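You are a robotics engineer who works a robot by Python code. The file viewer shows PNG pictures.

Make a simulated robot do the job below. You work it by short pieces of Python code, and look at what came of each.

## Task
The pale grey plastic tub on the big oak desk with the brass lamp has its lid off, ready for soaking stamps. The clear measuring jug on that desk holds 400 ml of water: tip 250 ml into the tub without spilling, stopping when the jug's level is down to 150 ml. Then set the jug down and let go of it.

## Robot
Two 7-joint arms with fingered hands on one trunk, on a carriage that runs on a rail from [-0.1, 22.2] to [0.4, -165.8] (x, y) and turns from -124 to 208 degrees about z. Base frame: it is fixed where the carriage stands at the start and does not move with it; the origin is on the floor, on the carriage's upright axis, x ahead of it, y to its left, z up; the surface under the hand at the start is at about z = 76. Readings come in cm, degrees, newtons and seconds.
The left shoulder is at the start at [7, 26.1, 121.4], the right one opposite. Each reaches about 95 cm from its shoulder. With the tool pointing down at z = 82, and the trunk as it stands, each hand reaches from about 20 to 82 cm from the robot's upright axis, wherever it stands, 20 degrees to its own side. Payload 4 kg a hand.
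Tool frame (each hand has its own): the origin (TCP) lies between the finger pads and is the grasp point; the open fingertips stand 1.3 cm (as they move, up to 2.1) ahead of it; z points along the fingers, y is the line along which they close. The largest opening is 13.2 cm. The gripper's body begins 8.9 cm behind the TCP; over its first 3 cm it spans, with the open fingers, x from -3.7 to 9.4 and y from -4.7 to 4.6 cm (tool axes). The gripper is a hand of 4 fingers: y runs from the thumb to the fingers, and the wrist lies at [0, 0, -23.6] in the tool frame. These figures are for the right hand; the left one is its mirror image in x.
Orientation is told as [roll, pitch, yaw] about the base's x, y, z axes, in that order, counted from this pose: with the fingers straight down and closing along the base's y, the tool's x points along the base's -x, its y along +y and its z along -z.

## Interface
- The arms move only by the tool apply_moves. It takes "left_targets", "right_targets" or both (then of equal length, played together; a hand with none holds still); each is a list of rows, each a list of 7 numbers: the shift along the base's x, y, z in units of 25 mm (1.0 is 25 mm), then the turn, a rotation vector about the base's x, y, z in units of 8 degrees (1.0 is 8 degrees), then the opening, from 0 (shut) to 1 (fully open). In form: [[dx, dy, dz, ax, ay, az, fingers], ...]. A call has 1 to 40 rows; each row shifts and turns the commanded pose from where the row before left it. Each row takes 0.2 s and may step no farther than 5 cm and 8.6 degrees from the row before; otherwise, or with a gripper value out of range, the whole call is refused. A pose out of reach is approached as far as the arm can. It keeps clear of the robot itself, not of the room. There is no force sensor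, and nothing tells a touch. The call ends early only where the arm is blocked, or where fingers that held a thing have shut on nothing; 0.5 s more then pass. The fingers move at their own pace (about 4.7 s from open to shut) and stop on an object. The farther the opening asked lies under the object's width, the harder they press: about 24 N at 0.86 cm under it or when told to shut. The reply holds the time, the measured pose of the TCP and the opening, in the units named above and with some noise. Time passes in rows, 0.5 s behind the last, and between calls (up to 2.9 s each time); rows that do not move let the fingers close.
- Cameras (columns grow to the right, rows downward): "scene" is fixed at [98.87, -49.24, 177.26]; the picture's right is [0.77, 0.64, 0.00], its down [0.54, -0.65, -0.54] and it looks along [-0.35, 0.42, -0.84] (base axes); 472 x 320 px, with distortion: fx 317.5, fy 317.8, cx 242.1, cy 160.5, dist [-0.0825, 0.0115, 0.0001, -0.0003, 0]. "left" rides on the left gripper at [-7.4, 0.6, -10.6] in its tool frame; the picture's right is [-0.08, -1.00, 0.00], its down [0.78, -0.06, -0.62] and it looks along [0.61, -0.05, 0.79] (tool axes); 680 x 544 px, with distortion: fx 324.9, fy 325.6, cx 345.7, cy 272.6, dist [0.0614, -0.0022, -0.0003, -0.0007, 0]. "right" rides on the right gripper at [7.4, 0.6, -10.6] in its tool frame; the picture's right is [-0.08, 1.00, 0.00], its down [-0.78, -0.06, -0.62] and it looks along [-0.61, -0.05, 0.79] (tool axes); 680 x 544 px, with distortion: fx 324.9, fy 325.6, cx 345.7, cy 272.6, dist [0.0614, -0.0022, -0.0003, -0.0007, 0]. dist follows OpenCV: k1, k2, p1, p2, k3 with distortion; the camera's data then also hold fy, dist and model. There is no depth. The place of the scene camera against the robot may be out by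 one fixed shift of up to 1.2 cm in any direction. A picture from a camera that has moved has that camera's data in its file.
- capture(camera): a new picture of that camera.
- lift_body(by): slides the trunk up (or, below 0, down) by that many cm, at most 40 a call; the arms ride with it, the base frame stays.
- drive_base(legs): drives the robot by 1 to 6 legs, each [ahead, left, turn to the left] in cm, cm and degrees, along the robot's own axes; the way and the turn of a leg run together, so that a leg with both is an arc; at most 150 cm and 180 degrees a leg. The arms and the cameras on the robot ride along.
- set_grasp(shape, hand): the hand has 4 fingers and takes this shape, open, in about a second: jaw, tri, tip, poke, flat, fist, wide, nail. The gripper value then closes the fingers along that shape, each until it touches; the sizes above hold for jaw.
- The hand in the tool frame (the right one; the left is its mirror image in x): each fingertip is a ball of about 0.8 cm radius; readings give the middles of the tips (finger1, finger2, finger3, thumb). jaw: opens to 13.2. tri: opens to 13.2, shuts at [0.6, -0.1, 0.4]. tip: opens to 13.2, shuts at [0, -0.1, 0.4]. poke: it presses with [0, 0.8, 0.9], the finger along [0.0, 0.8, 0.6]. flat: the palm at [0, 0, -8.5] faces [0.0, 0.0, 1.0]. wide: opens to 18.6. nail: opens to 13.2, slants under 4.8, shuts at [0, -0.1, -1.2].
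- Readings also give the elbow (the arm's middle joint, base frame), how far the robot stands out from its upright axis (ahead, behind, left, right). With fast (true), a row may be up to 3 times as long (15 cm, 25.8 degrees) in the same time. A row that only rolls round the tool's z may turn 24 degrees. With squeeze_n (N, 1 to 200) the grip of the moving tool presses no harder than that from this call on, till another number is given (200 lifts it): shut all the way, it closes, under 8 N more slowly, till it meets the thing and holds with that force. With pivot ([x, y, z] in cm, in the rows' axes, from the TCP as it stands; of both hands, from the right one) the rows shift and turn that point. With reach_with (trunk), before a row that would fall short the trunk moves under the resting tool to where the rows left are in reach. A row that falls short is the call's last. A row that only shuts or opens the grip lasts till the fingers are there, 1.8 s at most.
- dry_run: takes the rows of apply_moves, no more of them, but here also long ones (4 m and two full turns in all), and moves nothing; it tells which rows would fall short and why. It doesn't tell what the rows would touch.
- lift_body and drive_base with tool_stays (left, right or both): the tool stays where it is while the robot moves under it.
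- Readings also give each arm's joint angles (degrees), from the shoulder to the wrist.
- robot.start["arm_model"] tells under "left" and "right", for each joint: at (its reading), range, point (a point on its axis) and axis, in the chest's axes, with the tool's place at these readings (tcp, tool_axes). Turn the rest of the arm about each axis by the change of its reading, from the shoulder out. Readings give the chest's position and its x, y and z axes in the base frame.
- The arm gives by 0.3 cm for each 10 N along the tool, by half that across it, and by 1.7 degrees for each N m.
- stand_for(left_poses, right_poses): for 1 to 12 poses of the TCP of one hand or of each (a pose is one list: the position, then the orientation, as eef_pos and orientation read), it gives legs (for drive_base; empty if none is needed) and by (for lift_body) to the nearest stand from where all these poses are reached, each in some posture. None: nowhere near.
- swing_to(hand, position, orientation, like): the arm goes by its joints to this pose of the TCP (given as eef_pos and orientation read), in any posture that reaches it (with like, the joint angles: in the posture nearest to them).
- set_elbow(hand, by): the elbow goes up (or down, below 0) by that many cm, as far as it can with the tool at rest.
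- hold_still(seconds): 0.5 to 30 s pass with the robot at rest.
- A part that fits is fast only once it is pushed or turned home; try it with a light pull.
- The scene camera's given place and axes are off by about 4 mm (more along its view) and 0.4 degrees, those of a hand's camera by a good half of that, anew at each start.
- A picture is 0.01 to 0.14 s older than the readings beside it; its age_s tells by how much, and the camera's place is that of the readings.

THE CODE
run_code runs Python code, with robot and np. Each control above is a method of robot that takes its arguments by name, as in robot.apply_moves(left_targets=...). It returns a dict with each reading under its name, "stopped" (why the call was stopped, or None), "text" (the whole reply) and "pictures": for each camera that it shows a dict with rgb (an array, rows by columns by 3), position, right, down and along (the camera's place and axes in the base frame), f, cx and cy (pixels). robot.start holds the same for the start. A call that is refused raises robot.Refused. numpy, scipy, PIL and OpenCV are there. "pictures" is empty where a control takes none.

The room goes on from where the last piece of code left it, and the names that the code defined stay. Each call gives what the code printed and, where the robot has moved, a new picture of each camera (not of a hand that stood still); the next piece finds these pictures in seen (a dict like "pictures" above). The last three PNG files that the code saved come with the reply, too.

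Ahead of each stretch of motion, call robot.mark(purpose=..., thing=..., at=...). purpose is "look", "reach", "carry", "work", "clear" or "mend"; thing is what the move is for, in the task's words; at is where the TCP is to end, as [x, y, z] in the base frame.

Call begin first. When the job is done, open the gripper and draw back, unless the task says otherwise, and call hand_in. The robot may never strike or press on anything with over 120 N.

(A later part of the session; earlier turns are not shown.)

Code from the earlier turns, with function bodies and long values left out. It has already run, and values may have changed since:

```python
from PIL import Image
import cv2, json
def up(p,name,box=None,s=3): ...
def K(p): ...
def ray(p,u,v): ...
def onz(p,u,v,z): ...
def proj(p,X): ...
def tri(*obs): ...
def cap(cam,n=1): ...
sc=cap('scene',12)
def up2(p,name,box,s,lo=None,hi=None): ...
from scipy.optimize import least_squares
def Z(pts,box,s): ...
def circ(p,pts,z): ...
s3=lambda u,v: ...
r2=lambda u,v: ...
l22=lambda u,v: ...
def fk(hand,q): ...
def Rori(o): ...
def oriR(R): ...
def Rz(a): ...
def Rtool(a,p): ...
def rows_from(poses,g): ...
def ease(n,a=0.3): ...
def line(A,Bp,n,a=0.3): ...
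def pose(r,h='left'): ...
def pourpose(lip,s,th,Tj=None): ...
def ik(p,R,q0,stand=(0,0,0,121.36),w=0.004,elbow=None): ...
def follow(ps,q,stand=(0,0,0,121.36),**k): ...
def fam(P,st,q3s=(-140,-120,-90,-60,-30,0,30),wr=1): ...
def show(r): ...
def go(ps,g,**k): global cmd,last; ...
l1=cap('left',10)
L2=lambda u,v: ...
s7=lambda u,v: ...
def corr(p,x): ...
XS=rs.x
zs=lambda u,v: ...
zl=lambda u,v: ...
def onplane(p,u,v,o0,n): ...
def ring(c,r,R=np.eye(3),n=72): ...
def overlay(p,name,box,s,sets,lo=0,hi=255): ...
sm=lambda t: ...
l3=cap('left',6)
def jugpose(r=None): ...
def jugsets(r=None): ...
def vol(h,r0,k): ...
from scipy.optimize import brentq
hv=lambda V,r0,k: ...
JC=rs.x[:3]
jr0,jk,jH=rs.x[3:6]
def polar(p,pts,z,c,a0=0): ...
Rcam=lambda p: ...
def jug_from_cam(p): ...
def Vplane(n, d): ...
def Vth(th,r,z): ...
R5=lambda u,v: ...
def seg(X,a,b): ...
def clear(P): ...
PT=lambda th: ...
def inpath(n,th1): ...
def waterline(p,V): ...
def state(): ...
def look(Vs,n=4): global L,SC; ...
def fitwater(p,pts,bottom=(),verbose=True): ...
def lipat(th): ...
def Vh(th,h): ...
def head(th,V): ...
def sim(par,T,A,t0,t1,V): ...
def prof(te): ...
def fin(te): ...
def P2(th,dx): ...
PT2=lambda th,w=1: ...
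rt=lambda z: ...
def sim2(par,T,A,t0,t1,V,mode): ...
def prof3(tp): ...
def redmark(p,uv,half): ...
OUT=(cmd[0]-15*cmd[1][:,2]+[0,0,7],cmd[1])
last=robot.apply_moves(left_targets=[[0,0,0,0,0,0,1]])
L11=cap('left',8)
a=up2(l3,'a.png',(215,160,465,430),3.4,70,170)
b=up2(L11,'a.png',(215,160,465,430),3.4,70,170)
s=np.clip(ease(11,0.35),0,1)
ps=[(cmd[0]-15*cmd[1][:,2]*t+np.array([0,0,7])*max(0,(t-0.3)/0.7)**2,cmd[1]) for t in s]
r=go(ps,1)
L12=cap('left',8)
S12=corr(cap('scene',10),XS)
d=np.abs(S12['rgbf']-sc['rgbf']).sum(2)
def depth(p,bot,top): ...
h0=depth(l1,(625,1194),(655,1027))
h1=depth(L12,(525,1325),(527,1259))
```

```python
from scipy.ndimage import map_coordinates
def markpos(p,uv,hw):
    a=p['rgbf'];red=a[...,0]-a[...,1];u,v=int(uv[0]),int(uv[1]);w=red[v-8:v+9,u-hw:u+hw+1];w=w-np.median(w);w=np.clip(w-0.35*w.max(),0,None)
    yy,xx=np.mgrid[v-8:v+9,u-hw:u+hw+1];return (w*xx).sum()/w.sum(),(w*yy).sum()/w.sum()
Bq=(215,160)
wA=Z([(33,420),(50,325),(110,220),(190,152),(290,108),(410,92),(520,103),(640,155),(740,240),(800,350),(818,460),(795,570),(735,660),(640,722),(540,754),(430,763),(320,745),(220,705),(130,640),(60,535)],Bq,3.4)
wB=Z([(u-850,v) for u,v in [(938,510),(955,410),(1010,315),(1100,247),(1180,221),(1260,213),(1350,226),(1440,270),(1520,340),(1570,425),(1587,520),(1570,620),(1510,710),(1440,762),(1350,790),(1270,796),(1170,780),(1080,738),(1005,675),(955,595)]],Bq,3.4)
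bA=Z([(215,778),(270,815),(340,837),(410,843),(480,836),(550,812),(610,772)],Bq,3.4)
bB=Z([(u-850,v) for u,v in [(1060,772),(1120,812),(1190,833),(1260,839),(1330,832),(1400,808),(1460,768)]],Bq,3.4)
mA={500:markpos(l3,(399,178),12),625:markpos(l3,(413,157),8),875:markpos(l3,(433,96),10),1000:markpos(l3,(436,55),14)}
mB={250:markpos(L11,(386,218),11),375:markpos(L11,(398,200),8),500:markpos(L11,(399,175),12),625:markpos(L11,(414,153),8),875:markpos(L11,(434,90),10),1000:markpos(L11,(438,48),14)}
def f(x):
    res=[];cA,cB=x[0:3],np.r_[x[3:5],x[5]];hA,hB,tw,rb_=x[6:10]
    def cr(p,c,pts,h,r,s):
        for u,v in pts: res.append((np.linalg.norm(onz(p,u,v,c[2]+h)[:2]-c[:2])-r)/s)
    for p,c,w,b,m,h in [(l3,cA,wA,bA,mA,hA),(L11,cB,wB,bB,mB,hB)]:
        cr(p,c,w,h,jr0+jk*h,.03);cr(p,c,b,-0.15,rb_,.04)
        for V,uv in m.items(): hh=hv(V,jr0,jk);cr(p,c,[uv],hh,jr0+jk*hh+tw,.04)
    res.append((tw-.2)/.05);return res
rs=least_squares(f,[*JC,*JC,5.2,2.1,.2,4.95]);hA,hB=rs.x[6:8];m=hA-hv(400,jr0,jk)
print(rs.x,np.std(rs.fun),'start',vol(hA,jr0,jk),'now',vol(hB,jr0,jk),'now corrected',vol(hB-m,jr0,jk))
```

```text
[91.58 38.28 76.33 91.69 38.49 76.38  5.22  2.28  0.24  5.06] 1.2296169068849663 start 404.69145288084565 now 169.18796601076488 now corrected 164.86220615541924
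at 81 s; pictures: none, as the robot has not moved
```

```python
def refine(p,pts,n=90,rng=2.5):
    el=cv2.fitEllipse(np.array(pts,np.float32));c=np.array(el[0]);A=Rz(el[2])[:2,:2];g=p['rgbf'].mean(2);out=[]
    for t in np.linspace(0,2*np.pi,n,endpoint=False):
        x=c+A@[el[1][0]/2*np.cos(t),el[1][1]/2*np.sin(t)];nr=A@[np.cos(t)/el[1][0],np.sin(t)/el[1][1]];nr/=np.linalg.norm(nr);tg_=np.array([-nr[1],nr[0]])
        s=np.arange(-6,6.01,.2);pr=np.mean([map_coordinates(g,(x+k*tg_+s[:,None]*nr)[:,::-1].T,order=3) for k in (-2,-1,0,1,2)],0)
        d2=np.r_[np.zeros(7),2*pr[7:-7]-pr[:-14]-pr[14:],np.zeros(7)];d2[np.abs(s)>rng]=-99;i=np.argmax(d2)
        if d2[i]>5 and abs(s[i])<rng-.3: out.append(tuple(x+s[i]*nr))
    return out
wA2=refine(l3,wA);wB2=refine(L11,wB);print(len(wA2),len(wB2));print(mA,mB)
def drawpts(p,sets):
    a=up2(p,'a.png',(215,30,465,430),3,70,170).copy()
    for pts,col in sets:
        for u,v in pts: cv2.circle(a,(int(round((u+.5-215)*3-.5)),int(round((v+.5-30)*3-.5))),2,col,-1)
    return a
im=np.hstack([drawpts(l3,[(wA2,(0,255,0)),(mA.values(),(0,255,255)),(bA,(255,255,0))]),drawpts(L11,[(wB2,(0,255,0)),(mB.values(),(0,255,255)),(bB,(255,255,0))])]);Image.fromarray(im).save('a.png')
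for free in (0.001,1):
  def f(x):
    res=[];cA,cB=x[0:3],x[3:6];hA,hB,tw,rb_=x[6:10];r0_,k_=jr0+x[10],jk+x[11]/100
    def cr(p,c,pts,h,r,s):
        for u,v in pts: res.append((np.linalg.norm(onz(p,u,v,c[2]+h)[:2]-c[:2])-r)/s)
    for p,c,w,b,m,h,e in [(l3,cA,wA2,bA,mA,hA,x[12:14]),(L11,cB,wB2,bB,mB,hB,x[14:16])]:
        p=corr(p,np.r_[0,0,0,e,0])
        cr(p,c,w,h,r0_+k_*h,.04);cr(p,c,b,-0.15,rb_,.04)
        for V,uv in m.items(): hh=hv(V,r0_,k_);cr(p,c,[uv],hh,r0_+k_*hh+tw,.03)
    res+=[(tw-.2)/.05,x[10]/.1/free,x[11]/.7/free,*(x[12:16]/.4/free)];return res
  rs=least_squares(f,[*JC,*JC,5.2,2.1,.2,4.95,0,0,0,0,0,0],loss='soft_l1');hA,hB=rs.x[6:8];r0_,k_=jr0+rs.x[10],jk+rs.x[11]/100;m=hA-hv(400,r0_,k_)
  print(rs.x,np.std(rs.fun),'start',vol(hA,r0_,k_),'now',vol(hB,r0_,k_),'corrected',vol(hB-m,r0_,k_));print(np.round(rs.fun[-20:-7],1))
```

```text
88 87
{500: (np.float64(399.4620533511364), np.float64(178.88636033787114)), 625: (np.float64(412.7638814837383), np.float64(156.71182115926578)), 875: (np.float64(433.1571118686085), np.float64(96.61569052783801)), 1000: (np.float64(435.55330982389694), np.float64(55.20764492043797))} {250: (np.float64(385.5454383305092), np.float64(217.96193292126583)), 375: (np.float64(397.7962454334551), np.float64(200.38210536607912)), 500: (np.float64(398.6995895179576), np.float64(174.88361106194318)), 625: (np.float64(413.91483683570317), np.float64(152.89267962753237)), 875: (np.float64(433.5061316605564), np.float64(90.3185445813456)), 1000: (np.float64(437.08002445828726), np.float64(47.879214727126005))}
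[91.56 38.32 76.32 91.67 38.51 76.37  5.24  2.26  0.28  5.06  0.    0.
 -0.    0.   -0.    0.  ] 0.4242463535034374 start 405.8272977492364 now 167.9774762562819 corrected 162.6088124640396
[ 0.   0.4 -0.7 -1.2 -0.8 -0.2  0.1  0.5  0.7  0.2 -0.2 -0.4 -0.1]
[91.55 38.28 76.4  91.72 38.47 76.48  5.09  2.09  0.2   5.1   0.04 -0.4
 -0.17  0.17 -0.17 -0.04] 0.37944762651471786 start 398.66667033333016 now 157.11429960278747 corrected 158.34808457128784
[-0.1  0.5 -0.5 -1.  -0.7 -0.3 -0.2 -0.4  0.3  0.1  0.   0.  -0.1]
at 81 s; pictures: a.png
```

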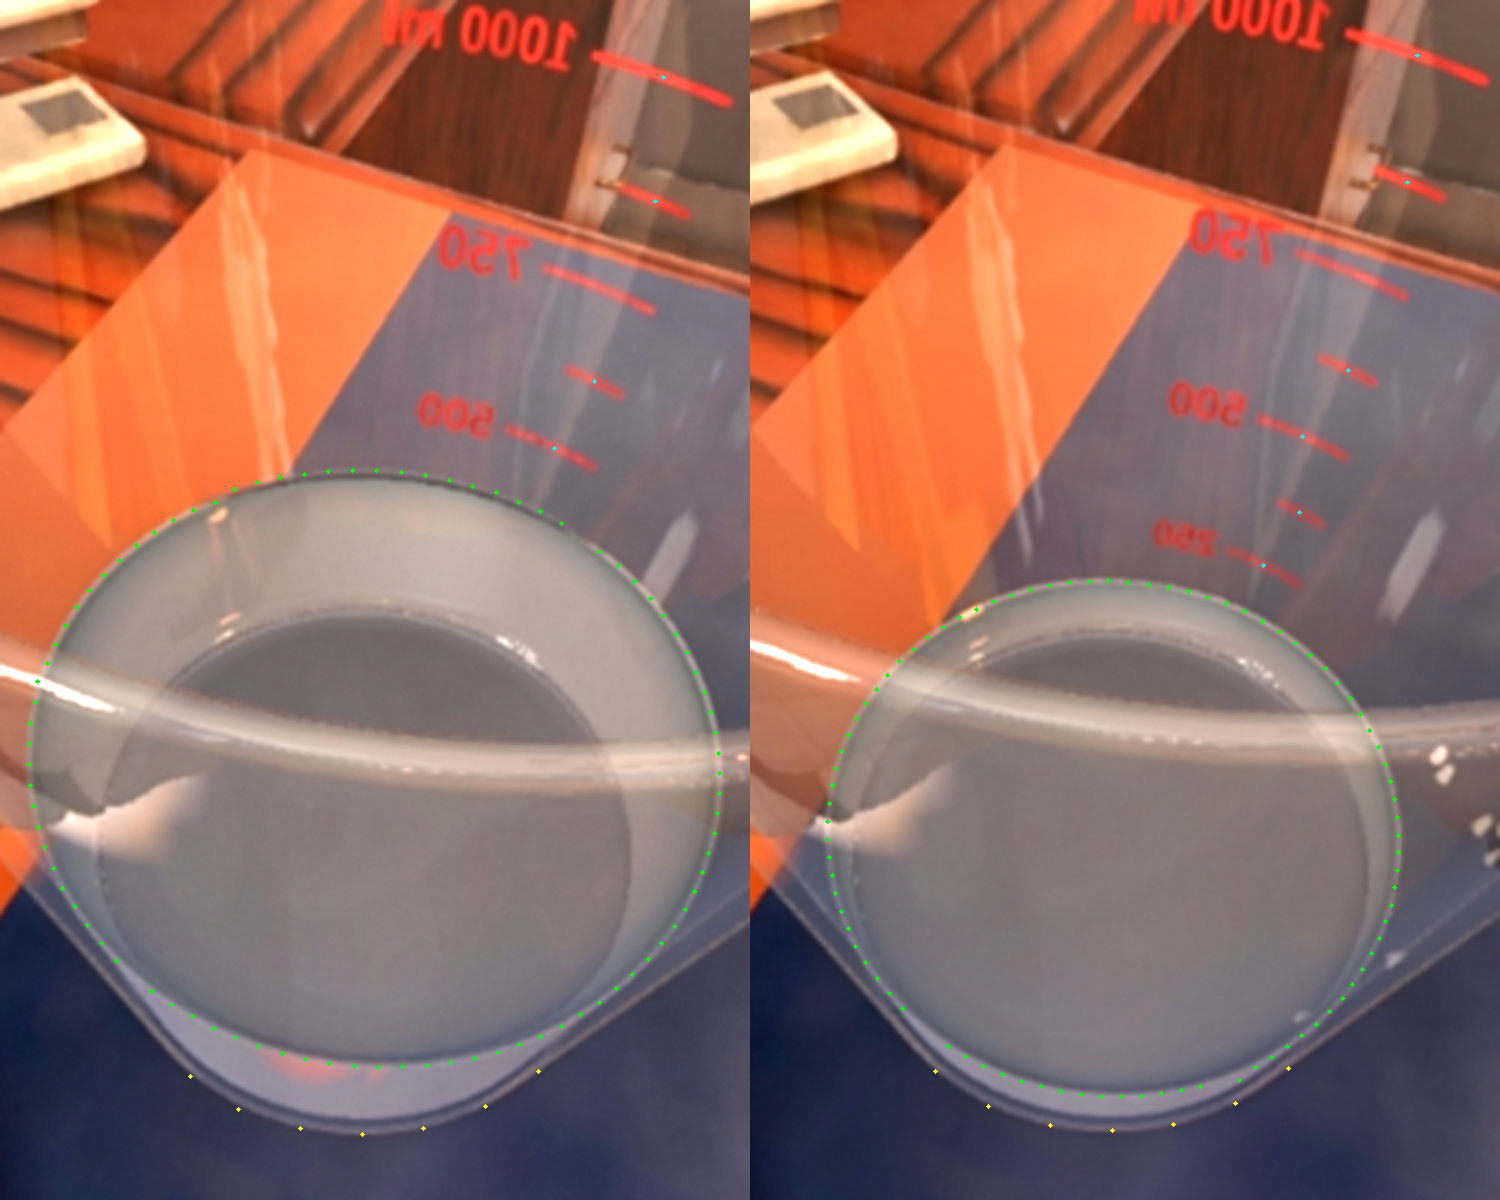

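Request:
hand_in()

```text
Handed in.
```

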